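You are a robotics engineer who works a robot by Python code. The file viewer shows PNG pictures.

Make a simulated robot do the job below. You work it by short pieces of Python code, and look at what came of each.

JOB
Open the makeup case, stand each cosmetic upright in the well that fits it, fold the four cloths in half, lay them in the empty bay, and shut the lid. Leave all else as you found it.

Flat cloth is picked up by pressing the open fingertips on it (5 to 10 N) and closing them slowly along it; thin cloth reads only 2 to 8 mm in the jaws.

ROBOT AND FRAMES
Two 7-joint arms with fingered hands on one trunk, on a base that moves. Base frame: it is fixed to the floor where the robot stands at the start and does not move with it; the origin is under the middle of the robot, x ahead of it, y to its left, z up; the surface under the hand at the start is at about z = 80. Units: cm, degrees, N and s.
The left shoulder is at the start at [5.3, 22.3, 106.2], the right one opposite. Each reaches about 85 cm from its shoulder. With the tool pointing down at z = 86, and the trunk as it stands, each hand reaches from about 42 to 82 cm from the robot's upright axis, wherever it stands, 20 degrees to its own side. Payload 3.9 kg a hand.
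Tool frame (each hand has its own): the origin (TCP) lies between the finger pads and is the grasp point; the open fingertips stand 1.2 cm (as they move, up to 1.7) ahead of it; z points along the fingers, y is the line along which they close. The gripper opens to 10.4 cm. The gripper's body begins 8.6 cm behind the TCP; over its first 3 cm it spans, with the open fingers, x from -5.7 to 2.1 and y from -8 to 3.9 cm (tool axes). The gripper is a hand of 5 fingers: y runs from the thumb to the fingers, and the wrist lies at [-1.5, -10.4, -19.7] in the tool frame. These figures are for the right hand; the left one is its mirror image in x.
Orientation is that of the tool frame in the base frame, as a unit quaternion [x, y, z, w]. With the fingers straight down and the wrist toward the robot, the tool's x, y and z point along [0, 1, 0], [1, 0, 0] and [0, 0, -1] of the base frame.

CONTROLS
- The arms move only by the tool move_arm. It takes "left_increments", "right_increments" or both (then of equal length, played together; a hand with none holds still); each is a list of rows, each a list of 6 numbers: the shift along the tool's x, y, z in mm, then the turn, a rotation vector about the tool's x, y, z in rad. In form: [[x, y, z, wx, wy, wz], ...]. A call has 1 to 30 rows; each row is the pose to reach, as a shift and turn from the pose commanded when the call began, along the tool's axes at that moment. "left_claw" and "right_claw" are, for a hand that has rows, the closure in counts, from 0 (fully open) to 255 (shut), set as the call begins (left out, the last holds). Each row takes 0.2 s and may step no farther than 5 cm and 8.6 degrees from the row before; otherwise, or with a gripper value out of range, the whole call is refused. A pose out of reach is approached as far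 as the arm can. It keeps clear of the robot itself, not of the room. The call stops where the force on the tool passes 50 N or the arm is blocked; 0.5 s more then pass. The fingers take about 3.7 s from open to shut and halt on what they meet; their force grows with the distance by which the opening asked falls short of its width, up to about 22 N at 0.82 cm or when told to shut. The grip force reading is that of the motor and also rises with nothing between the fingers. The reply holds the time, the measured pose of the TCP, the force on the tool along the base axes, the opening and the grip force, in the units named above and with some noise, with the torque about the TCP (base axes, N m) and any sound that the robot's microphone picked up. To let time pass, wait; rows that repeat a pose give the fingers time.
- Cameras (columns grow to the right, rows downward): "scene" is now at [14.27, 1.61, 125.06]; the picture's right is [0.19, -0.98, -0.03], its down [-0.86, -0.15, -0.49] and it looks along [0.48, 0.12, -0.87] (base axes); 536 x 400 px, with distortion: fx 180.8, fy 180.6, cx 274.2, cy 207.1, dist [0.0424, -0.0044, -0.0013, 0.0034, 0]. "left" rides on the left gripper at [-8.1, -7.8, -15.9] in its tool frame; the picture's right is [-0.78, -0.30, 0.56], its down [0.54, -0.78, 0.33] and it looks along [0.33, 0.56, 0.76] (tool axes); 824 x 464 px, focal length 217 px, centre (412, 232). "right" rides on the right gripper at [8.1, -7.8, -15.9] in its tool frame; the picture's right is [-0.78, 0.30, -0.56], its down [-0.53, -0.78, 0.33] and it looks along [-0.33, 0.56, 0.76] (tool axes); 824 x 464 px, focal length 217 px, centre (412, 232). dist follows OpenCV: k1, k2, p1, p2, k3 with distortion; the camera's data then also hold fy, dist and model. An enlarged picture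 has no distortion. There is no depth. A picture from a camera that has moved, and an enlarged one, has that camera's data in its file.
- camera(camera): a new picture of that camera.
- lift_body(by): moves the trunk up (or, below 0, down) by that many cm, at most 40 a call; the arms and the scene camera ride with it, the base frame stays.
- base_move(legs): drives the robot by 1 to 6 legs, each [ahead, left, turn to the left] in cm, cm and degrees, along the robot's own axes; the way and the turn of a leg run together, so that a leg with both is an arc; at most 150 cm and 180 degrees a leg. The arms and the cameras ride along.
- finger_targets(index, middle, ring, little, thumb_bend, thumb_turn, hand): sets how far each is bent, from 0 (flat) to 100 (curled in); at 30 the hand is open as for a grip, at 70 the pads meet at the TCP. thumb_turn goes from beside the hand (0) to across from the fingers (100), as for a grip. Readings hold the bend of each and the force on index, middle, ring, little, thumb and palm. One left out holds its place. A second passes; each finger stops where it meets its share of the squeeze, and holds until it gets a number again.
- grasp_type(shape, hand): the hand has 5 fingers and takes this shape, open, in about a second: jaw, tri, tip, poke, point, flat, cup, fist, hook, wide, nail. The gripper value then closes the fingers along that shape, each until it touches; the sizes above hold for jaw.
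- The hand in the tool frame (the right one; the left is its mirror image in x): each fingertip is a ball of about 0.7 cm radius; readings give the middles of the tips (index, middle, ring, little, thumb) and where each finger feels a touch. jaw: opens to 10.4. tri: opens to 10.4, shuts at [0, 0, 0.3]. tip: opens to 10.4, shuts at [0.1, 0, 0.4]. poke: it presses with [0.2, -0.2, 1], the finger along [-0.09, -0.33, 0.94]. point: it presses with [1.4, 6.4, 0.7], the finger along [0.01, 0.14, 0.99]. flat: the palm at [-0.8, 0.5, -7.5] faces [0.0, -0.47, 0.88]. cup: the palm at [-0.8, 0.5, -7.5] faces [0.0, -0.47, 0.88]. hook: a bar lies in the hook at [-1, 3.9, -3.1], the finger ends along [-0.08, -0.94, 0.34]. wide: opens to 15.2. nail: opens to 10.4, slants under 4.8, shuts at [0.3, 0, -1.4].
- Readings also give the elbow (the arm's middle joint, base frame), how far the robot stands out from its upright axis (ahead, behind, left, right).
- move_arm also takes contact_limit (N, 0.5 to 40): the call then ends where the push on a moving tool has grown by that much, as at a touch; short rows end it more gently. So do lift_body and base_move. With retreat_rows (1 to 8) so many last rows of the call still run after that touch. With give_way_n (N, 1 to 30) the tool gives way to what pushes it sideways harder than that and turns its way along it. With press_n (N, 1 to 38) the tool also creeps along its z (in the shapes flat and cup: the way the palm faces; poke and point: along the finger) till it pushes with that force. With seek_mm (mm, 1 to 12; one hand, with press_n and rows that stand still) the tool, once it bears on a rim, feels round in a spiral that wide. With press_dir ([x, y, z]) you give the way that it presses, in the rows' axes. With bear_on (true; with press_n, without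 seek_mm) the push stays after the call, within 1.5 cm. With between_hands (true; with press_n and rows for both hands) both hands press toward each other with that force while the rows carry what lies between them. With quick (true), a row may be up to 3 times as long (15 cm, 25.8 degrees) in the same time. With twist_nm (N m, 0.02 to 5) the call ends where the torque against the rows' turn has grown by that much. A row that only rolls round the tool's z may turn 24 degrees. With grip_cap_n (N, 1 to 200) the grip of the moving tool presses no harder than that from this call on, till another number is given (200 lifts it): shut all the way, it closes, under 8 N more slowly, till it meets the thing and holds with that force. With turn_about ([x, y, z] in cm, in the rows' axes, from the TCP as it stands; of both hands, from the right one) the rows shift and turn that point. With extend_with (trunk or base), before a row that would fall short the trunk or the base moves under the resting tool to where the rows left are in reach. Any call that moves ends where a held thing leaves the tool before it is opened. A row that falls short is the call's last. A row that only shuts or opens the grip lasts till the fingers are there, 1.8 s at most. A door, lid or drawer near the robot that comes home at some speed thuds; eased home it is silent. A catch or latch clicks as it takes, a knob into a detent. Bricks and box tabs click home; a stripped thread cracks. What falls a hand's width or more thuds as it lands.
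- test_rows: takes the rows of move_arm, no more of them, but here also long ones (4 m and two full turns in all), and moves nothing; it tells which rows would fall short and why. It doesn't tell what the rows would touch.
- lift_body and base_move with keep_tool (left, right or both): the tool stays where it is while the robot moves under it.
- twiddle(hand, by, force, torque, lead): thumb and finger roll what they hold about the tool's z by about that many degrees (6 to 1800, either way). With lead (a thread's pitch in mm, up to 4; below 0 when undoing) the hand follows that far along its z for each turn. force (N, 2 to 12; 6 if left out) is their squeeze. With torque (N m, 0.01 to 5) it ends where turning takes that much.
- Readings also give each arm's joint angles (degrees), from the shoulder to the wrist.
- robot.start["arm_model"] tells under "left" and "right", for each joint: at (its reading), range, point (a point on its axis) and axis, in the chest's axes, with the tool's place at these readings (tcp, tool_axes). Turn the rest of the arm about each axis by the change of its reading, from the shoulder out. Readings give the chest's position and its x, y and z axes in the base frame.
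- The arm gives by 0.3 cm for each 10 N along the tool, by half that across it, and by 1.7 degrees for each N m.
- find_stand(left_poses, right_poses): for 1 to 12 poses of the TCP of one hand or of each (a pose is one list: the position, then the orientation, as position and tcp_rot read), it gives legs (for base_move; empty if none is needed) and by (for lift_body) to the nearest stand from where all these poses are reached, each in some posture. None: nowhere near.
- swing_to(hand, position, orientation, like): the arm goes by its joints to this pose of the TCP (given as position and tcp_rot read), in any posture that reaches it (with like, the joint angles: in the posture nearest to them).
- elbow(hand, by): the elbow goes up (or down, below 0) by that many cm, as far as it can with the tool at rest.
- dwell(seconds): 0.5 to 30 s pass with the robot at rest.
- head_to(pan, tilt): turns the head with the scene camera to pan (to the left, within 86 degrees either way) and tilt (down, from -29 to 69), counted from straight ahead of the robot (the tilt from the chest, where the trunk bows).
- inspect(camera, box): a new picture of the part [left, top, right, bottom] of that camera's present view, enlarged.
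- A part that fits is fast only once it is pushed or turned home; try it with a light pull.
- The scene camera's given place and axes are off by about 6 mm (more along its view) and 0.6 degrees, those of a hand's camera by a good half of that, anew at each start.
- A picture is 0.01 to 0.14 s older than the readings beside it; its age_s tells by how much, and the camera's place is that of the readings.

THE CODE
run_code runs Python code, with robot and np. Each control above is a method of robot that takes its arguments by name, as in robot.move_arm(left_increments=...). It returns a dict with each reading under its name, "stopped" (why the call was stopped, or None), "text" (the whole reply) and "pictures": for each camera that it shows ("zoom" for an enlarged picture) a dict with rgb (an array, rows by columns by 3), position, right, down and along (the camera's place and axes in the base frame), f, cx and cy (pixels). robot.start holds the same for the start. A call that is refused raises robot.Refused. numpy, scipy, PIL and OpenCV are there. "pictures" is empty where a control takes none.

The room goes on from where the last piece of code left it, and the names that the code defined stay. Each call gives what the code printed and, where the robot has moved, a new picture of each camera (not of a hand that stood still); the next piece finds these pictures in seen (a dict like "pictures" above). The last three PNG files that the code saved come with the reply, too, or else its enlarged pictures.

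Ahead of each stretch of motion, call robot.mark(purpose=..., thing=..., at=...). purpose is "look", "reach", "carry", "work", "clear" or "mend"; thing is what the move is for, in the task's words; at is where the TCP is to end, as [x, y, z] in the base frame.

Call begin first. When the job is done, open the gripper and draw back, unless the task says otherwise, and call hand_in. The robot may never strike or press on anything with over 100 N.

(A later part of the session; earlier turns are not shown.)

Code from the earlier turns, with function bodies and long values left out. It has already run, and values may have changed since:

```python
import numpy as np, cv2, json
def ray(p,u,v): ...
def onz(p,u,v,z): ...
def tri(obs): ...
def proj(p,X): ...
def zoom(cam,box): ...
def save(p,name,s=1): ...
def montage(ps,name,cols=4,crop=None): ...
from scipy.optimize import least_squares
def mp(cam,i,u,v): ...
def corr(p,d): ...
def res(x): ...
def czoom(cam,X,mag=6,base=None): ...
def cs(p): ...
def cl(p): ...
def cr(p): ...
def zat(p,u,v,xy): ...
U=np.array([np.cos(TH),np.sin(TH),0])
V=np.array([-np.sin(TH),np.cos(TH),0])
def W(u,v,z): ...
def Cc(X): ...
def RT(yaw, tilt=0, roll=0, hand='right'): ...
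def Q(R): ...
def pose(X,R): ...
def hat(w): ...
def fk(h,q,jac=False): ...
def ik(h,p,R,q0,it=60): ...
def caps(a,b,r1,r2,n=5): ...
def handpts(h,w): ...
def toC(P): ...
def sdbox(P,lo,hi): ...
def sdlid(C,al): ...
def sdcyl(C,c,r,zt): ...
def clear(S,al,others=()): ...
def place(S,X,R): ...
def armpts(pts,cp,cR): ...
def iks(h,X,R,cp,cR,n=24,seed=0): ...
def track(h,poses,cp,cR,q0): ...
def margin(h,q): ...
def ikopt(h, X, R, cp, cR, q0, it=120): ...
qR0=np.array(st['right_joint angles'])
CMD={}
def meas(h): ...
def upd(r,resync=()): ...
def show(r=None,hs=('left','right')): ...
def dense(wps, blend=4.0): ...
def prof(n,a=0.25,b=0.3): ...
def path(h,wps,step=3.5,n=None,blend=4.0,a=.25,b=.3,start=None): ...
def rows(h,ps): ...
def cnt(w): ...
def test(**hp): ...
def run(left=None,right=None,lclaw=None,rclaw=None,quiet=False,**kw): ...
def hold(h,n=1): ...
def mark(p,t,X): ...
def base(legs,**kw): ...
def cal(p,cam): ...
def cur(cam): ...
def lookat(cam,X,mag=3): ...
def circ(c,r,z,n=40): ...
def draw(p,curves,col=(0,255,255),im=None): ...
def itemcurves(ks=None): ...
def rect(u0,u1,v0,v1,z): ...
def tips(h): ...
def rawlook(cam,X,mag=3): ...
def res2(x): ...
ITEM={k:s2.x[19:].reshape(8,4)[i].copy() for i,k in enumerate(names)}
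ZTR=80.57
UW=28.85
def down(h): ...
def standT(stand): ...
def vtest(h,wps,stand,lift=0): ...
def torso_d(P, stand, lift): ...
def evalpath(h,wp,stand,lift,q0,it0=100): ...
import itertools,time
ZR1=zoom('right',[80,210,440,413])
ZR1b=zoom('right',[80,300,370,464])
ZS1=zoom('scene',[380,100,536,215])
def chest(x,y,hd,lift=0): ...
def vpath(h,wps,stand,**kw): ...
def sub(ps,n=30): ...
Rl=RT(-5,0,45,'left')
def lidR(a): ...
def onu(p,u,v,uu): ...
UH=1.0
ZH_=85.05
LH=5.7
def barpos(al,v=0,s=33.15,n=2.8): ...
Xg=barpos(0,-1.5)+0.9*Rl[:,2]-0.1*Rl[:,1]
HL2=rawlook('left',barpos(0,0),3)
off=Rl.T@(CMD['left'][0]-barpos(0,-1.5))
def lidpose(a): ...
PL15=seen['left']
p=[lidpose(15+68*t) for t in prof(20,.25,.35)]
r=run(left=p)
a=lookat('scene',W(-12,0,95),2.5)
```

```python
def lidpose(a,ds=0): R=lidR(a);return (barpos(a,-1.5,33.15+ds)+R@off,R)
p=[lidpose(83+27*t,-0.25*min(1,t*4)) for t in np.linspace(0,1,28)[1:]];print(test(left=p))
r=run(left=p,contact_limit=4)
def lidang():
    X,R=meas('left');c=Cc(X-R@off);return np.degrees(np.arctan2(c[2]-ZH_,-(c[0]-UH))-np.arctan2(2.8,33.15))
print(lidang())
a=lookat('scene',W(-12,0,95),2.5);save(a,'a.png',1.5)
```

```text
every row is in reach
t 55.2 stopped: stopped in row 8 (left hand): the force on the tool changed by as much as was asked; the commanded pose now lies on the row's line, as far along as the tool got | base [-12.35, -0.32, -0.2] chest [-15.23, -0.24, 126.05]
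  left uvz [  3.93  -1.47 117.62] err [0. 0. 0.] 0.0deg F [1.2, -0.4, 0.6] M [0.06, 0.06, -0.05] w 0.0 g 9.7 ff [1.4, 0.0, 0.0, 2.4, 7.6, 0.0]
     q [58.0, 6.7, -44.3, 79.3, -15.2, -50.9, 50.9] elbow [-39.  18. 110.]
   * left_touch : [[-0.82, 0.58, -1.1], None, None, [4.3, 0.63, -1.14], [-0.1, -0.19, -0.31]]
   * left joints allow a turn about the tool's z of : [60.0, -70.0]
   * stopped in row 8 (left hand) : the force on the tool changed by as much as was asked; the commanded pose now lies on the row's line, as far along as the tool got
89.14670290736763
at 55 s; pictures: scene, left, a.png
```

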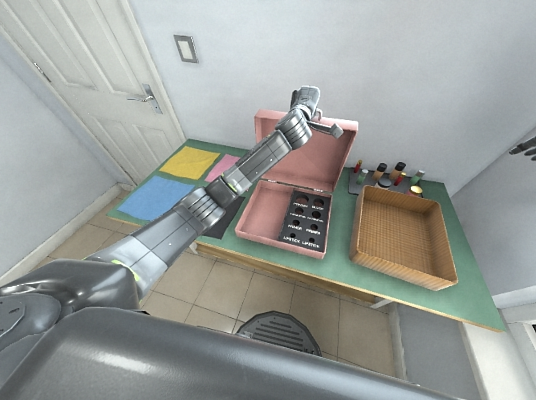

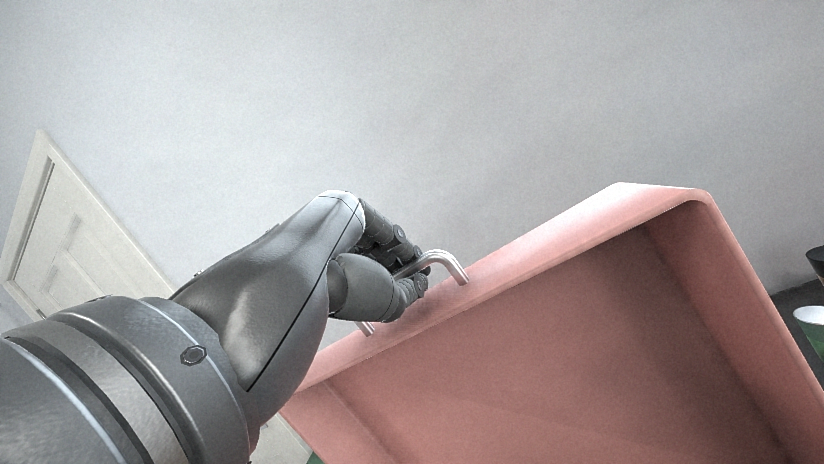

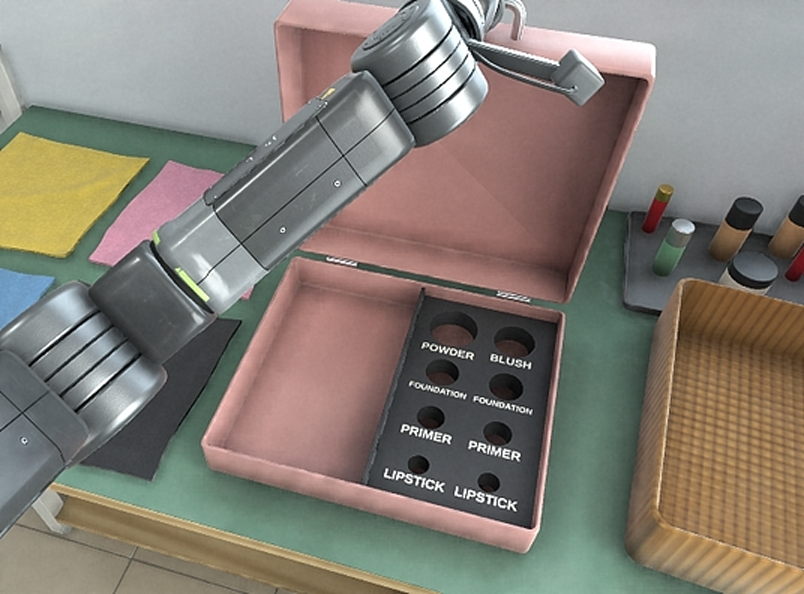

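```python
a0=lidang()
p=[lidpose(a0+(110-a0)*t,-0.22) for t in np.linspace(0,1,24)[1:]]
r=run(left=p,contact_limit=3.5)
print(lidang())
a=lookat('scene',W(-12,0,95),2.5);save(a,'a.png',1.5)
```

```text
t 56.3 stopped: stopped in row 3 (left hand): the force on the tool changed by as much as was asked; the commanded pose now lies on the row's line, as far along as the tool got | base [-12.35, -0.32, -0.2] chest [-15.21, -0.23, 126.04]
  left uvz [  4.33  -1.43 117.38] err [0. 0. 0.] 0.0deg F [1.0, 0.1, -1.2] M [0.0, 0.04, -0.09] w 0.0 g 9.7 ff [0.2, 0.0, 0.0, 1.4, 0.1, 0.0]
     q [57.8, 6.1, -43.8, 78.1, -16.2, -50.1, 51.7] elbow [-39.  18. 110.]
   * left_touch : [None, None, None, [4.31, 0.64, -1.39], None]
   * left joints allow a turn about the tool's z of : [50.0, -70.0]
   * stopped in row 3 (left hand) : the force on the tool changed by as much as was asked; the commanded pose now lies on the row's line, as far along as the tool got
89.85975903026595
at 56 s; pictures: scene, left, a.png
```

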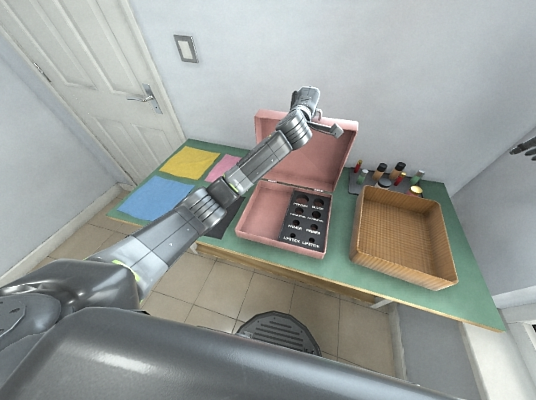

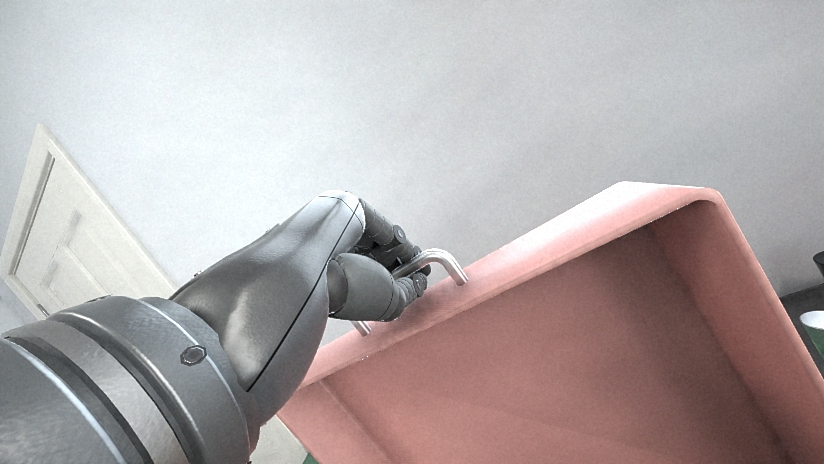

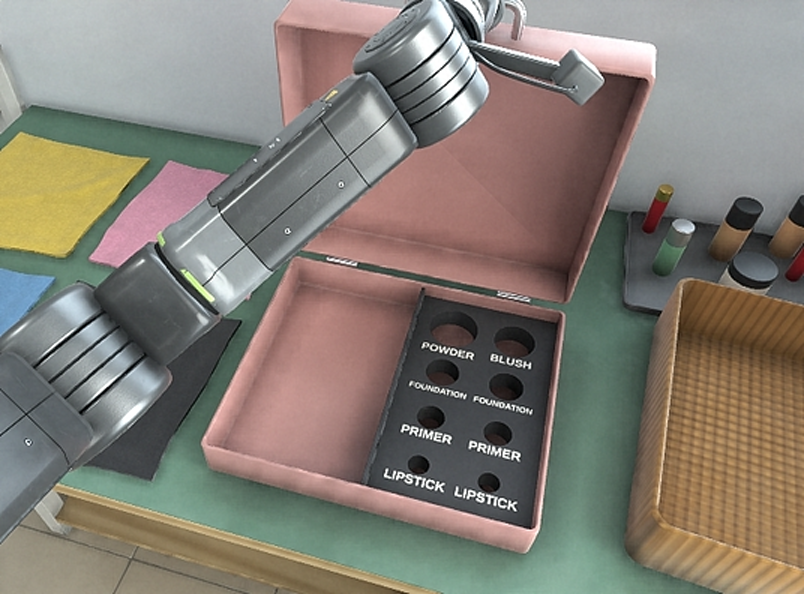

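```python
a0=lidang()
p=[lidpose(a0+(110-a0)*t,-0.4) for t in np.linspace(0,1,24)[1:]]
r=run(left=p,contact_limit=3.5)
print(lidang())
a=lookat('scene',W(-12,0,95),2.5);save(a,'a.png',1.5)
```

```text
t 60.8 stopped: stopped in row 20 (left hand): the force on the tool changed by as much as was asked; the commanded pose now lies on the row's line, as far along as the tool got | base [-12.35, -0.32, -0.2] chest [-15.23, -0.25, 126.05]
  left uvz [ 12.94  -1.49 115.21] err [0. 0. 0.] 0.0deg F [-0.1, 0.1, 0.6] M [-0.03, 0.06, -0.03] w 0.0 g 9.7 ff [0.0, 0.0, 0.0, 0.0, 0.4, 0.0]
     q [68.1, -1.8, -48.5, 43.9, -31.1, -29.3, 72.6] elbow [-37.  13. 115.]
   * left_touch : [None, None, None, None, [-0.21, -3.62, -4.4]]
   * left joints allow a turn about the tool's z of : [70.0, -40.0]
   * stopped in row 20 (left hand) : the force on the tool changed by as much as was asked; the commanded pose now lies on the row's line, as far along as the tool got
105.28855529374039
at 61 s; pictures: scene, left, a.png
```

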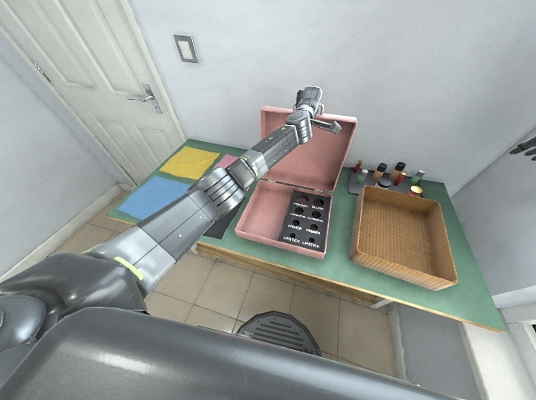

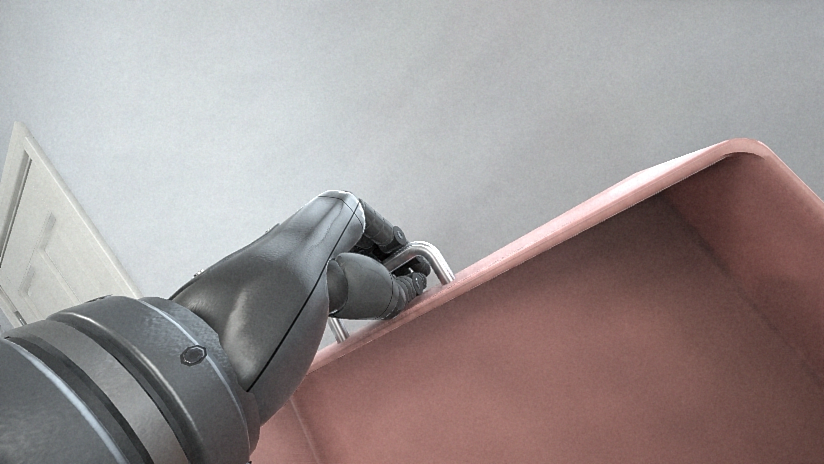

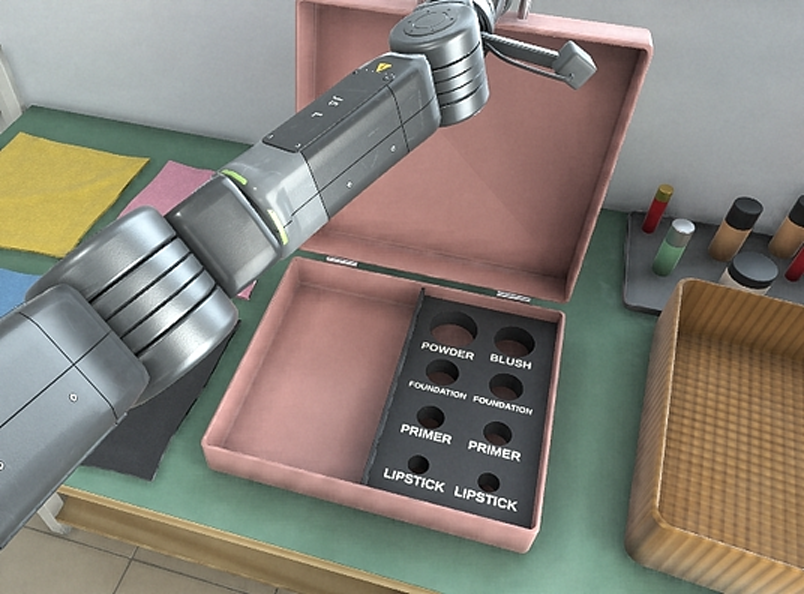

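```python
def onv(p,u,v,vv):
    o,d=ray(p,u,v);t=(vv-Cc(o)[1])/(d@V);return o+t*d
PLo=cl(seen['left'])
c1=Cc(onv(PLo,752,140,-17.0));print('rim corner',c1,np.degrees(np.arctan2(c1[2]-ZH_,-(c1[0]-UH))))
c2=Cc(tri([(PLo,752,141),(a,652/1.5,43/1.5)])[0]);print(c2,np.degrees(np.arctan2(c2[2]-ZH_,-(c2[0]-UH))))
X,R=meas('left')
for al in (99,100,101,102): print(al,R.T@(barpos(al,-1.5,32.95)-X),proj(PLo,[barpos(al,-3.5,32.95)]))
HL3=rawlook('left',barpos(100,-3),4);save(draw(cl(HL3),[np.array([barpos(al,-4,32.95),barpos(al,4,32.95)]) for al in (99,101)]),'a.png')
```

```text
rim corner [  6.18 -17.   114.58] 99.95410066819353
[  6.47 -17.05 114.81] 100.42484827018444
99 [-0.01 -0.8  -4.39] [[405.73 257.83]]
100 [-0.01 -0.58 -3.86] [[409.49 257.06]]
101 [-0.01 -0.38 -3.32] [[413.05 256.48]]
102 [-0.01 -0.18 -2.77] [[416.44 256.05]]
at 61 s; pictures: a.png
```

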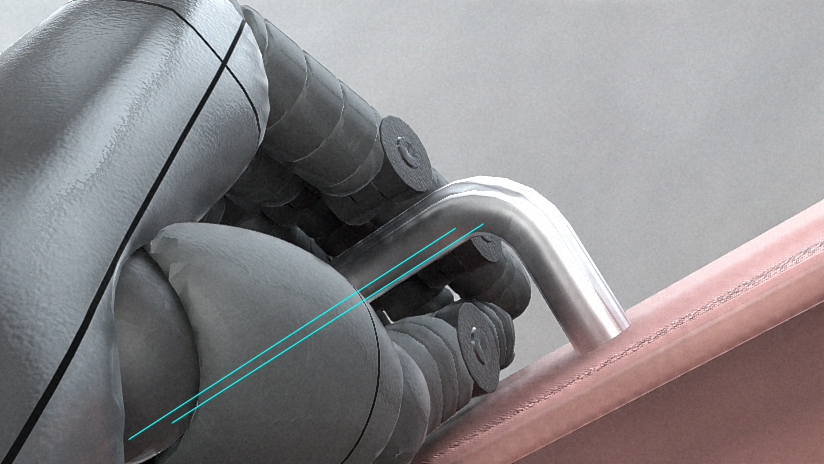

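```python
AL=100.3
SW1=rawlook('scene',W(-14,-7,84),5.5);save(SW1,'a.png',2)
# cosmetics' new places from the right camera's close view
obs1={'lipA':(ZR1b,[(27,213),(96,164),(116,182),(48,236)],[(240,168),(265,185),(240,219)]),
'grnA':(ZR1b,[(161,420),(255,330),(289,365),(195,459)],[(390,294),(413,318),(385,365)]),
'fndA':(ZR1,[(305,250),(365,200),(398,228),(340,283)],[(449,258),(402,299),(435,235)]),
'jarW':(ZR1,[(429,368),(515,287),(556,335),(472,415)],[(563,340),(540,385)]),
'fndB':(ZR1,[(457,97),(495,68),(530,100),(492,126)],[(514,172),(547,148),(492,160)]),
'lipB':(ZR1,[(544,165),(563,148),(581,163),(562,182)],[(572,213),(588,196),(557,203)]),
'grnB':(ZR1,[(619,51),(641,33),(664,51),(641,70)],[(638,118),(620,104),(659,102)]),
'jarP':(ZR1,[(669,205),(706,166),(700,238)],[(665,220),(696,253),(718,244)])}
ITEM0={k:v.copy() for k,v in ITEM.items()}
for k,(pp,tp,bt) in obs1.items():
    it=ITEM0[k];P=[onz(cr(pp),a_,b_,it[2]-.1) for a_,b_ in tp]+[onz(cr(pp),a_,b_,ZTR+.1) for a_,b_ in bt];P=np.array(P)[:,:2]
    f=least_squares(lambda c:np.linalg.norm(P-c,axis=1)-it[3],(it[:3]+1.5*U-47*V)[:2])
    ITEM[k][:2]=f.x;print(k,Cc(ITEM[k][:3]),Cc(ITEM[k][:3])-Cc(it[:3]),f.fun.round(2))
save(draw(cs(ZS1),itemcurves()),'b.png',2)
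```

```text
lipA [ 25.04 -28.07  87.82] [  1.67 -47.09   0.  ] [-0.02 -0.06 -0.01 -0.01  0.05  0.    0.01]
grnA [ 16.9  -29.98  88.44] [  1.73 -47.05   0.  ] [-0.05 -0.06  0.04  0.05 -0.04  0.03 -0.14]
fndA [ 22.68 -38.01  89.02] [  1.6 -47.1   0. ] [-0.02 -0.03 -0.03  0.08 -0.03 -0.04  0.09]
jarW [ 15.26 -39.95  85.49] [  1.65 -47.14   0.  ] [ 0.04 -0.06  0.13  0.03  0.01 -0.12]
fndB [ 25.7  -46.24  89.06] [  1.53 -47.1    0.  ] [ 0.06  0.02  0.13  0.04 -0.07 -0.02  0.06]
lipB [ 20.49 -47.11  87.88] [  1.57 -47.08   0.  ] [-0.03  0.01  0.04  0.02 -0.02 -0.01  0.06]
grnB [ 23.79 -54.81  88.48] [  1.52 -47.09   0.  ] [ 0.06 -0.    0.02  0.04 -0.05  0.07  0.12]
jarP [ 14.13 -52.8   85.33] [  1.6  -47.05   0.  ] [ 0.03  0.02 -0.03 -0.02  0.04  0.01]
at 61 s; pictures: a.png, b.png
```

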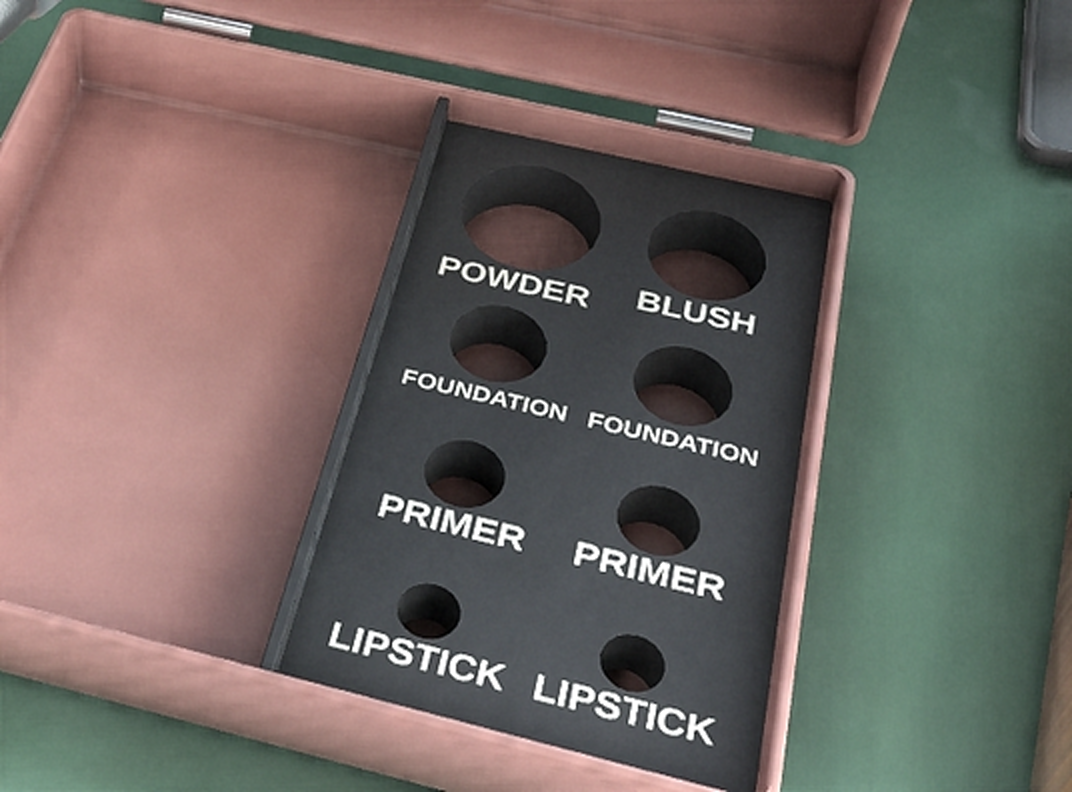

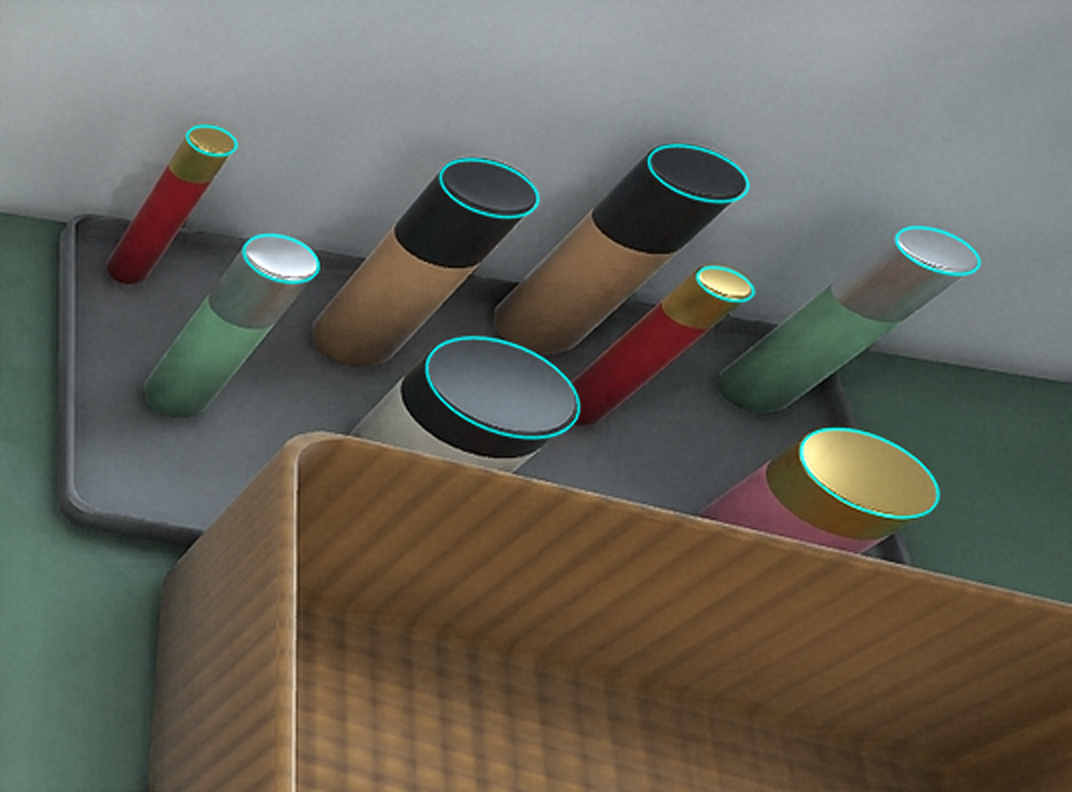

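```python
wo={'powder':[(462,213),(525,165),(601,222),(535,271)],'blush':[(648,248),(700,209),(766,260),(712,299)],
'fndL':[(450,340),(495,305),(547,345),(500,381)],'fndR':[(634,381),(678,346),(732,390),(686,425)],
'priL':[(425,470),(462,439),(505,476),(467,507)],'priR':[(617,516),(655,485),(700,524),(661,555)],
'lipL':[(397,608),(427,583),(460,612),(430,638)],'lipR':[(600,660),(630,634),(665,666),(634,691)]}
for k,uv in {'lipL':(514,318),'lipR':(582,289),'priL':(504,286),'priR':(552,261)}.items():
    c=np.mean(wo[k],0)/2;X,e=tri([(cs(SW1),*c),(cl(PL15),*uv)]);print(k,Cc(X),e)
def fitcirc(P,r=None):
    P=np.array(P)[:,:2];c=P.mean(0)
    if r is None:
        f=least_squares(lambda c:np.linalg.norm(P-c[:2],axis=1)-c[2],np.r_[c,2]);return f.x,f.fun
    f=least_squares(lambda c:np.linalg.norm(P-c,axis=1)-r,c);return np.r_[f.x,r],f.fun
ZF=83.3
WELL={}
for k,pp in wo.items():
    c,e=fitcirc([onz(cs(SW1),a_/2,b_/2,ZF) for a_,b_ in pp]);WELL[k]=np.r_[c[:2],ZF,c[2]];print(k,Cc(WELL[k][:3]),'dia',(2*c[2]).round(2),e.round(2))
print('floor back of powder',Cc(onz(cs(SW1),525/2,203/2,80.55)),'top',Cc(onz(cs(SW1),528/2,165/2,ZF)))
print('rim',[Cc(onz(cs(SW1),a_/2,b_/2,85.05)) for a_,b_ in [(855,175),(783,780),(65,12),(0,602),(444,98),(270,668)]])
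```

```text
lipL [-23.65  -4.73  82.7 ] [0.04, 0.04]
lipR [-23.69 -12.21  82.71] [0.02, 0.02]
priL [-17.47  -4.88  82.85] [0.16, 0.16]
priR [-17.79 -12.02  83.26] [0.13, 0.13]
powder [-4.41 -4.74 83.3 ] dia 5.86 [-0.01  0.01 -0.01  0.01]
blush [ -4.3  -12.12  83.3 ] dia 4.86 [-0.  0. -0.  0.]
fndL [-11.33  -4.73  83.3 ] dia 3.85 [ 0.02 -0.01  0.01 -0.01]
fndR [-11.33 -12.13  83.3 ] dia 3.84 [-0.  0. -0.  0.]
priL [-17.8   -4.75  83.3 ] dia 3.06 [-0.01  0.01 -0.01  0.01]
priR [-17.8  -12.14  83.3 ] dia 3.08 [ 0. -0.  0. -0.]
lipL [-24.    -4.72  83.3 ] dia 2.27 [ 0.01 -0.01  0.01 -0.01]
lipR [-24.   -12.15  83.3 ] dia 2.28 [ 0.01 -0.01  0.01 -0.01]
floor back of powder [-1.26 -4.2  80.55] top [-1.55 -4.04 83.3 ]
rim [array([  0.16, -17.34,  85.05]), array([-27.91, -17.51,  85.05]), array([ 0.02, 17.49, 85.05]), array([-28.97,   9.78,  85.05]), array([-0.37,  0.08, 85.05]), array([-28.76,  -0.05,  85.05])]
at 61 s; pictures: none, as the robot has not moved
```

```python
ZF=82.95;ZW=80.55
for k,pp in wo.items():
    c,e=fitcirc([onz(cs(SW1),a_/2,b_/2,ZF) for a_,b_ in pp]);WELL[k]=np.r_[c[:2],ZF,c[2]]
def handpts(h,w):
    g=w/2+0.7;S=[]
    for x,xb,zt in ((0.6,1.3,.36),(-1.12,-0.8,.46),(-2.75,-2.8,0.05),(-4.33,-4.7,-1.25)):
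        d=(x*.8+xb*.2,g+1.3*(1-w/14),zt-1.3-w*.06);k=(x*.4+xb*.6,0.6*g+2.5,-3.4+zt*.6)
        S+=[caps((x,g,zt),d,.72,.95,3),caps(d,k,.95,1.05,3),caps(k,(xb,2.5,-7.5),1.05,1.3,3)]
    S+=[caps((-.1,-g,.3),(0,-g-.5,-1.6),.72,1.0,3),caps((0,-g-.5,-1.6),(0,-0.75*g-1.7,-4.6),.9,1.2,3),caps((0,-0.75*g-1.7,-4.6),(0,-4.2,-9.5),1.5,2.0,4)]
    S+=[caps((0.6,1.8,-8),(-.2,-4.6,-12.5),1.8,2.4,4),caps((-4.1,1.8,-8),(-3.2,-4.6,-12.5),1.7,2.4,4)]
    S+=[caps((-1.5,-5.8,-13.6),(-1.5,-10.4,-19.7),3.2,4.2,3),caps((2,-9.5,-18),(8.6,-8.6,-17),1.5,2.4,3)]
    S=np.vstack(S)
    if h=='left':S[:,0]*=-1
    return S
def sdlid(C,al):
    a=np.radians(al);du=C[...,0]-UH;dz=C[...,2]-ZH_
    s_=-du*np.cos(a)+dz*np.sin(a);n=du*np.sin(a)+dz*np.cos(a)
    P=np.stack([s_,C[...,1],n],-1)
    return np.minimum(sdbox(P,[0.3,-17.4,0],[30.2,17.4,LH]),sdbox(P,[30,-5.6,2.2],[33.8,5.6,3.4]))
def sdcase(C):
    return np.min([sdbox(C,[-29.1,-17.4,70],[0.7,-0.1,ZF]),sdbox(C,[-29.1,-17.4,70],[0.7,-16.7,85.05]),sdbox(C,[-29.1,16.7,70],[0.7,17.4,85.05]),sdbox(C,[-29.1,-.4,70],[0.7,.3,85.05]),sdbox(C,[-29.1,-17.4,70],[-28.4,17.4,85.05]),sdbox(C,[-0.1,-17.4,70],[0.7,17.4,85.05])],0)
def clear(S,obj={},al=None,skip=()):
    C=toC(S[:,:3]);r=S[:,3]
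    o=dict(lid=(sdlid(C,AL if al is None else al)-r).min(),wall=(UW-C[:,0]-r).min(),table=(np.where(C[:,0]>-36,C[:,2]-80.6,99)-r).min(),case=(sdcase(C)-r).min(),basket=(sdbox(C,[-27.5,-61,70],[7.5,-26,88.4])-r).min(),rwall=(C[:,1]+77-r).min())
    for k,v in obj.items(): o[k]=(sdcyl(C,Cc(v[:3]),v[3],v[2])-r).min()
    for k in skip:o.pop(k,None)
    k=min(o,key=o.get);return round(float(o[k]),1),k
PLAN=[('jarW','powder'),('jarP','blush'),('fndA','fndL'),('fndB','fndR'),('grnA','priL'),('grnB','priR'),('lipA','lipL'),('lipB','lipR')]
def RC(yaw,tilt=0,roll=0,h='right'): return RT(yaw-5,tilt,roll,h)
def grasp(c,R,dep):
    # TCP for a thing whose top centre is c; tips' pinch point dep below its top
    return np.array([c[0],c[1],c[2]-dep])-R@np.array([-0.2,0,0.35])
DEP=lambda k:0.9 if k.startswith('jar') else 1.5
FE={}
for i,(k,w_) in enumerate(PLAN):
    it=ITEM[k];oth={a_:ITEM[a_] for a_,_ in PLAN[i+1:]};pl={a_:np.r_[WELL[b_][:2],ITEM[a_][2],ITEM[a_][3]] for a_,b_ in PLAN[:i]}
    for tilt in ((5,) if k.startswith('jar') else (10,20)):
        pk={y:clear(place(handpts('right',2*it[3]+1.4),grasp(it,RC(y,tilt),DEP(k)),RC(y,tilt)),oth) for y in range(-105,31,15)}
        c=np.r_[WELL[w_][:2],it[2]]
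        pc={y:clear(place(handpts('right',2*it[3]+0.6),grasp(c,RC(y,tilt),DEP(k)),RC(y,tilt)),pl) for y in range(-75,106,15)}
        FE[k,tilt]=(pk,pc)
        print(k,tilt,'pick ',' '.join('%d:%.1f%s'%(y,v[0],v[1][:4]) for y,v in pk.items()))
        print('       place',' '.join('%d:%.1f%s'%(y,v[0],v[1][:4]) for y,v in pc.items()))
```

```text
jarW 5 pick  -105:0.9bask -90:2.0bask -75:2.0lipB -60:1.8lipB -45:1.8lipB -30:1.2lipB -15:0.3lipB 0:-0.2fndA 15:-0.0fndA 30:-0.3fndA
       place -75:-0.2case -60:0.1case -45:-0.2case -30:-0.4case -15:-0.6case 0:-0.7case 15:-1.1lid 30:-1.8lid 45:-2.0lid 60:-1.8lid 75:-1.1lid 90:-0.6case 105:-1.3lid
jarP 5 pick  -105:-0.2bask -90:0.9bask -75:2.1bask -60:2.8bask -45:2.0bask -30:1.3bask -15:1.0bask 0:0.9bask 15:1.1bask 30:0.8grnB
       place -75:-0.4case -60:-0.6case -45:-0.6case -30:-0.4case -15:-0.5case 0:-0.6case 15:-0.9lid 30:-1.6lid 45:-1.9lid 60:-1.7lid 75:-1.1lid 90:-0.3lid 105:-0.4lid
fndA 10 pick  -105:-3.9wall -90:-1.9wall -75:0.5wall -60:1.8fndB -45:1.2fndB -30:0.4fndB -15:0.3fndB 0:0.7wall 15:-0.5wall 30:-1.2wall
       place -75:2.3case -60:2.4case -45:2.1jarW -30:1.9jarW -15:1.8jarW 0:1.6jarW 15:1.4jarW 30:1.2jarW 45:1.2jarW 60:1.3jarW 75:1.7jarW 90:2.0case 105:1.8case
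fndA 20 pick  -105:-0.7wall -90:1.4wall -75:2.0fndB -60:1.5lipB -45:1.0fndB -30:-0.0fndB -15:-0.4fndB 0:0.5fndB 15:-0.6wall 30:-1.5wall
       place -75:2.3case -60:2.4case -45:2.3jarW -30:2.0jarW -15:1.8jarW 0:1.5jarW 15:1.2jarW 30:0.8jarW 45:0.8jarW 60:0.9jarW 75:1.4jarW 90:1.6jarW 105:1.1lid
fndB 10 pick  -105:-6.9wall -90:-4.9wall -75:-2.5wall -60:-0.6wall -45:-1.4wall -30:-2.0wall -15:-2.3wall 0:-2.3wall 15:-3.5wall 30:-4.3wall
       place -75:1.7fndA -60:1.8case -45:1.8case -30:1.8case -15:2.0case 0:2.2jarP 15:2.0jarP 30:1.7jarP 45:1.6jarP 60:1.4fndA 75:1.0fndA 90:1.1fndA 105:0.7fndA
fndB 20 pick  -105:-3.7wall -90:-1.6wall -75:0.7wall -60:-0.1wall -45:-1.0wall -30:-1.7wall -15:-2.1wall 0:-2.3wall 15:-3.6wall 30:-4.5wall
       place -75:1.5case -60:1.4case -45:1.4case -30:1.4case -15:1.7case 0:1.9case 15:1.8jarP 30:1.3jarP 45:1.2jarP 60:1.5jarP 75:1.1fndA 90:1.0fndA 105:0.6fndA
grnA 10 pick  -105:0.2lid -90:-1.6lid -75:-0.4lid -60:1.8lid -45:2.5lid -30:1.4lid -15:2.5lid 0:2.7lipA 15:2.8lipA 30:2.4lipA
       place -75:2.1case -60:2.2fndA -45:1.4fndA -30:0.6fndA -15:0.2fndA 0:0.3fndA 15:-0.1fndA 30:-0.7fndA 45:-0.9fndA 60:-1.3fndA 75:-0.5fndA 90:0.7fndA 105:1.5case
grnA 20 pick  -105:-2.8lid -90:-2.0lid -75:0.4lid -60:3.2lid -45:2.8lid -30:3.9lid -15:3.3lipA 0:2.9lipA 15:2.8lipA 30:2.3lipA
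       place -75:2.1case -60:2.2case -45:1.7fndA -30:0.9fndA -15:0.4fndA 0:0.2fndA 15:-0.2fndA 30:-0.8fndA 45:-1.5fndA 60:-1.7fndA 75:-0.7fndA 90:0.6fndA 105:1.2case
grnB 10 pick  -105:-5.0wall -90:-3.0wall -75:-0.6wall -60:1.4wall -45:0.6wall -30:0.1wall -15:-0.2wall 0:-0.2wall 15:-1.3wall 30:-2.1wall
       place -75:1.7case -60:1.4case -45:1.3case -30:0.6fndB -15:0.2fndB 0:0.3fndB 15:-0.1fndB 30:-0.7fndB 45:-0.9fndB 60:-1.3fndB 75:-0.5fndB 90:0.7fndB 105:1.2fndA
grnB 20 pick  -105:-1.8wall -90:0.3wall -75:2.6wall -60:2.0wall -45:1.1wall -30:0.4wall -15:0.0wall 0:-0.2wall 15:-1.5wall 30:-2.4wall
       place -75:1.4case -60:1.1case -45:1.0case -30:1.0fndB -15:0.4fndB 0:0.3fndB 15:-0.1fndB 30:-0.8fndB 45:-1.4fndB 60:-1.6fndB 75:-0.7fndB 90:0.7fndB 105:0.4fndA
lipA 10 pick  -105:-6.3wall -90:-4.2wall -75:-1.8wall -60:0.3wall -45:-0.4wall -30:-1.0wall -15:-1.2wall 0:-1.2wall 15:-2.4wall 30:-3.2wall
       place -75:1.6case -60:2.1case -45:1.6grnA -30:0.9grnA -15:0.5grnA 0:0.6grnA 15:0.3grnA 30:-0.4grnA 45:-0.8grnA 60:-1.2grnA 75:-0.4grnA 90:0.7grnA 105:1.3case
lipA 20 pick  -105:-3.1wall -90:-0.9wall -75:0.7lid -60:0.8wall -45:0.0wall -30:-0.6wall -15:-1.0wall 0:-1.2wall 15:-2.5wall 30:-3.5wall
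       place -75:0.9case -60:1.5case -45:1.9grnA -30:1.2grnA -15:0.7grnA 0:0.6grnA 15:0.2grnA 30:-0.4grnA 45:-1.0grnA 60:-1.6grnA 75:-0.6grnA 90:0.6grnA 105:0.9case
lipB 10 pick  -105:-1.7wall -90:0.3wall -75:2.7wall -60:4.8tabl -45:4.1wall -30:3.6wall -15:3.4wall 0:3.4wall 15:2.2wall 30:1.4wall
       place -75:1.5case -60:1.2case -45:1.1case -30:0.9grnB -15:0.6grnB 0:0.7grnB 15:0.3grnB 30:-0.3grnB 45:-0.8grnB 60:-1.1grnB 75:-0.5grnB 90:0.6grnB 105:1.6grnA
lipB 20 pick  -105:1.5wall -90:3.6wall -75:4.5tabl -60:4.5tabl -45:4.5tabl -30:3.9wall -15:3.5wall 0:3.4wall 15:2.1wall 30:1.1wall
       place -75:0.9case -60:0.8case -45:0.7case -30:0.7case -15:0.7case 0:0.6grnB 15:0.3grnB 30:-0.4grnB 45:-1.0grnB 60:-1.6grnB 75:-0.6grnB 90:0.6grnB 105:0.7grnA
at 61 s; pictures: none, as the robot has not moved
```

```python
GP={'jarW':(-70,5,-60),'jarP':(-60,5,-45),'fndA':(-65,15,-40),'fndB':(-73,22,-40),'grnA':(-45,15,-40),'grnB':(-63,15,-45),'lipA':(-62,18,-40),'lipB':(-50,15,-45)}
def poses_for(k,w_):
    it=ITEM[k];y0,t,y1=GP[k];c=np.r_[WELL[w_][:2],it[2]]
    return (grasp(it,RC(y0,t),DEP(k)),RC(y0,t)),(grasp(c,RC(y1,t),DEP(k)),RC(y1,t))
key=[]
for k,w_ in PLAN:
    a_,b_=poses_for(k,w_)
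    if k in('fndB','grnB','lipA'): key.append(a_)
for k,w_ in PLAN:
    a_,b_=poses_for(k,w_)
    if k in('jarW',): key.append(b_)
for k,w_ in PLAN:
    a_,b_=poses_for(k,w_)
    if k in('lipA','lipB'): key+=[(b_[0]+[0,0,9],b_[1]),b_]
out=[];t0=time.time()
for x,y,hd,lift in itertools.product((-7,-3,1,5),(-16,-8,0),(-15,0,15,30),(0,8,16)):
    m,e,d,qs,els=evalpath('right',key,(x,y,hd),lift,qR0,60)
    ev=min(Cc(a_)[1] for a_ in els)
    if e<0.3 and d>-1: out.append((round(min(m,d*3+6,(ev+70)*3),1),x,y,hd,lift,round(m),round(d,1),round(ev),[round(margin('right',q)) for q in qs]))
out.sort(key=lambda a:-a[0])
for o in out[:20]:print(o)
print(time.time()-t0)
```

```text
11.221663475036621
at 61 s; pictures: none, as the robot has not moved
```

```python
def evalall(h,wp,stand,lift,q0,it=70):
    cp,cR=chest(*stand,lift);o=[]
    for X,R in wp:
        q,e,pts=ikopt(h,X,R,cp,cR,q0,it);P=pts@cR.T+cp
        S=np.vstack([caps(P[5],P[3],4.3,5,6),caps(X,P[5],2,4.3,4)])
        o.append((round(margin(h,q)),round(e,1),round(float((torso_d(S[:,:3],stand,lift)-S[:,3]).min()),1),q,Cc(P[3]),np.linalg.norm(P[5]-P[1])))
    return o
qn=np.array([90,50,-80,85,50,-80,100.])
for stand,lift in (((3,-8,0),0),((3,-8,0),10),((-1,-12,10),10),((-3,-16,15),10),((-5,-16,30),10)):
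    print(stand,lift)
    for (X,R),o in zip(key,evalall('right',key,stand,lift,qn)): print('   ',Cc(X).round(0),o[:3],o[3].round(0),o[4].round(0),round(o[5]))
```

```text
(3, -8, 0) 0
    [ 26. -46.  88.] (34, np.float64(0.0), 28.8) [ 97.  33. -88.  57.  47. -81. 113.] [-13. -52. 105.] 57
    [ 24. -55.  87.] (40, np.float64(0.0), 30.4) [ 95.  43. -84.  57.  50. -75.  91.] [-16. -56. 105.] 57
    [ 25. -28.  87.] (32, np.float64(0.0), 25.3) [ 99.  14. -93.  51.  51. -83. 113.] [-10. -41. 106.] 59
    [-4. -5. 85.] (9, np.float64(0.0), 13.9) [ 117.  -14. -113.   79.   93.  -98.  154.] [-14. -25. 115.] 51
    [-24.  -5.  96.] (2, np.float64(0.9), -5.6) [162. -16. -99. 119. 114. -76. 170.] [-30. -26. 134.] 36
    [-24.  -5.  87.] (2, np.float64(6.1), 0.3) [ 138.  -21. -104.  121.   95.  -86.  170.] [-21. -22. 125.] 35
    [-24. -12.  96.] (2, np.float64(0.6), -5.8) [ 168.   -8. -103.  130.  121.  -71.  170.] [-32. -30. 136.] 30
    [-24. -12.  87.] (2, np.float64(5.0), -5.3) [ 168.  -21. -112.  133.  116.  -50.  170.] [-33. -23. 134.] 29
(3, -8, 0) 10
    [ 26. -46.  88.] (39, np.float64(0.0), 25.1) [ 80.  25. -78.  41.  36. -70. 111.] [-15. -47. 109.] 60
    [ 24. -55.  87.] (40, np.float64(0.0), 27.1) [ 79.  35. -78.  42.  43. -64.  90.] [-16. -53. 110.] 60
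    [ 25. -28.  87.] (28, np.float64(0.0), 21.1) [ 81.   5. -82.  31.  37. -72. 108.] [-13. -36. 109.] 62
    [-4. -5. 85.] (9, np.float64(0.0), 16.5) [  91.  -14. -110.   70.   72. -101.  152.] [-15. -26. 114.] 54
    [-24.  -5.  96.] (2, np.float64(5.2), -0.6) [ 100.  -15.  -97.  120.   74. -113.  170.] [-15. -25. 119.] 35
    [-24.  -5.  87.] (2, np.float64(5.4), -0.7) [  81.  -14. -107.  116.   54. -113.  170.] [-16. -25. 109.] 37
    [-24. -12.  96.] (2, np.float64(7.7), 0.0) [ 131.  -14. -110.  131.   94.  -85.  170.] [-20. -26. 135.] 30
    [-24. -12.  87.] (2, np.float64(8.6), -0.7) [  81.   -5. -107.  128.   57. -113.  170.] [-14. -30. 109.] 31
(-1, -12, 10) 10
    [ 26. -46.  88.] (40, np.float64(0.0), 26.6) [ 79.  32. -78.  42.  37. -72. 114.] [-14. -49. 110.] 60
    [ 24. -55.  87.] (43, np.float64(0.0), 28.9) [ 78.  43. -78.  45.  44. -66.  95.] [-16. -55. 110.] 60
    [ 25. -28.  87.] (21, np.float64(0.0), 21.8) [ 81.   8. -79.  23.  37. -70. 108.] [-13. -35. 110.] 63
    [-4. -5. 85.] (13, np.float64(0.0), 17.5) [  91.  -10. -111.   62.   74. -100.  149.] [-16. -26. 114.] 56
    [-24.  -5.  96.] (2, np.float64(4.1), 5.9) [ 103.  -10. -100.  113.   76. -113.  170.] [-17. -25. 122.] 38
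    [-24.  -5.  87.] (2, np.float64(4.2), 5.7) [  82.   -9. -104.  109.   55. -113.  170.] [-17. -26. 109.] 40
    [-24. -12.  96.] (2, np.float64(6.1), 1.1) [ 143.  -17. -121.  124.  103.  -70.  170.] [-27. -25. 139.] 33
    [-24. -12.  87.] (2, np.float64(7.7), 4.7) [  82.    0. -104.  122.   59. -113.  170.] [-15. -31. 109.] 34
(-3, -16, 15) 10
    [ 26. -46.  88.] (39, np.float64(0.0), 26.9) [ 79.  34. -78.  41.  37. -74. 116.] [-13. -50. 110.] 60
    [ 24. -55.  87.] (46, np.float64(0.0), 29.5) [ 78.  46. -79.  48.  44. -68.  99.] [-15. -57. 110.] 59
    [ 25. -28.  87.] (5, np.float64(0.2), 20.9) [ 82.   3. -63.   7.  23. -66. 104.] [-15. -33. 111.] 63
    [-4. -5. 85.] (11, np.float64(0.0), 17.6) [  89.  -12. -109.   50.   72. -100.  145.] [-18. -26. 113.] 59
    [-24.  -5.  96.] (2, np.float64(3.6), 8.9) [ 112.  -12. -107.  105.   83. -102.  170.] [-19. -26. 126.] 41
    [-24.  -5.  87.] (2, np.float64(2.7), 9.7) [  83.   -9. -103.  102.   55. -113.  170.] [-18. -27. 110.] 43
    [-24. -12.  96.] (2, np.float64(4.6), 2.7) [ 144.  -19. -125.  118.  108.  -68.  170.] [-29. -26. 139.] 36
    [-24. -12.  87.] (2, np.float64(6.6), 8.2) [  82.    0. -103.  115.   60. -113.  170.] [-15. -32. 110.] 37
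(-5, -16, 30) 10
    [ 26. -46.  88.] (39, np.float64(0.0), 31.8) [ 74.  59. -77.  56.  41. -76. 121.] [-12. -53. 111.] 57
    [ 24. -55.  87.] (48, np.float64(0.0), 33.7) [ 71.  70. -77.  59.  48. -67. 104.] [-15. -58. 112.] 57
    [ 25. -28.  87.] (37, np.float64(0.0), 27.7) [ 79.  37. -81.  45.  41. -78. 118.] [-10. -41. 110.] 60
    [-4. -5. 85.] (16, np.float64(0.0), 22.3) [  95.    9. -116.   68.   80.  -98.  156.] [-13. -25. 116.] 54
    [-24.  -5.  96.] (2, np.float64(6.3), 12.0) [ 109.    4. -107.  114.   83. -108.  170.] [-16. -23. 125.] 38
    [-24.  -5.  87.] (2, np.float64(6.5), 13.5) [  81.    7. -100.  111.   56. -113.  170.] [-15. -24. 109.] 39
    [-24. -12.  96.] (2, np.float64(2.1), -4.4) [ 160.  -21. -143.  126.  128.  -44.  170.] [-38. -23. 144.] 32
    [-24. -12.  87.] (2, np.float64(10.4), 10.4) [  80.   16. -100.  124.   61. -113.  170.] [-13. -29. 108.] 33
at 61 s; pictures: none, as the robot has not moved
```

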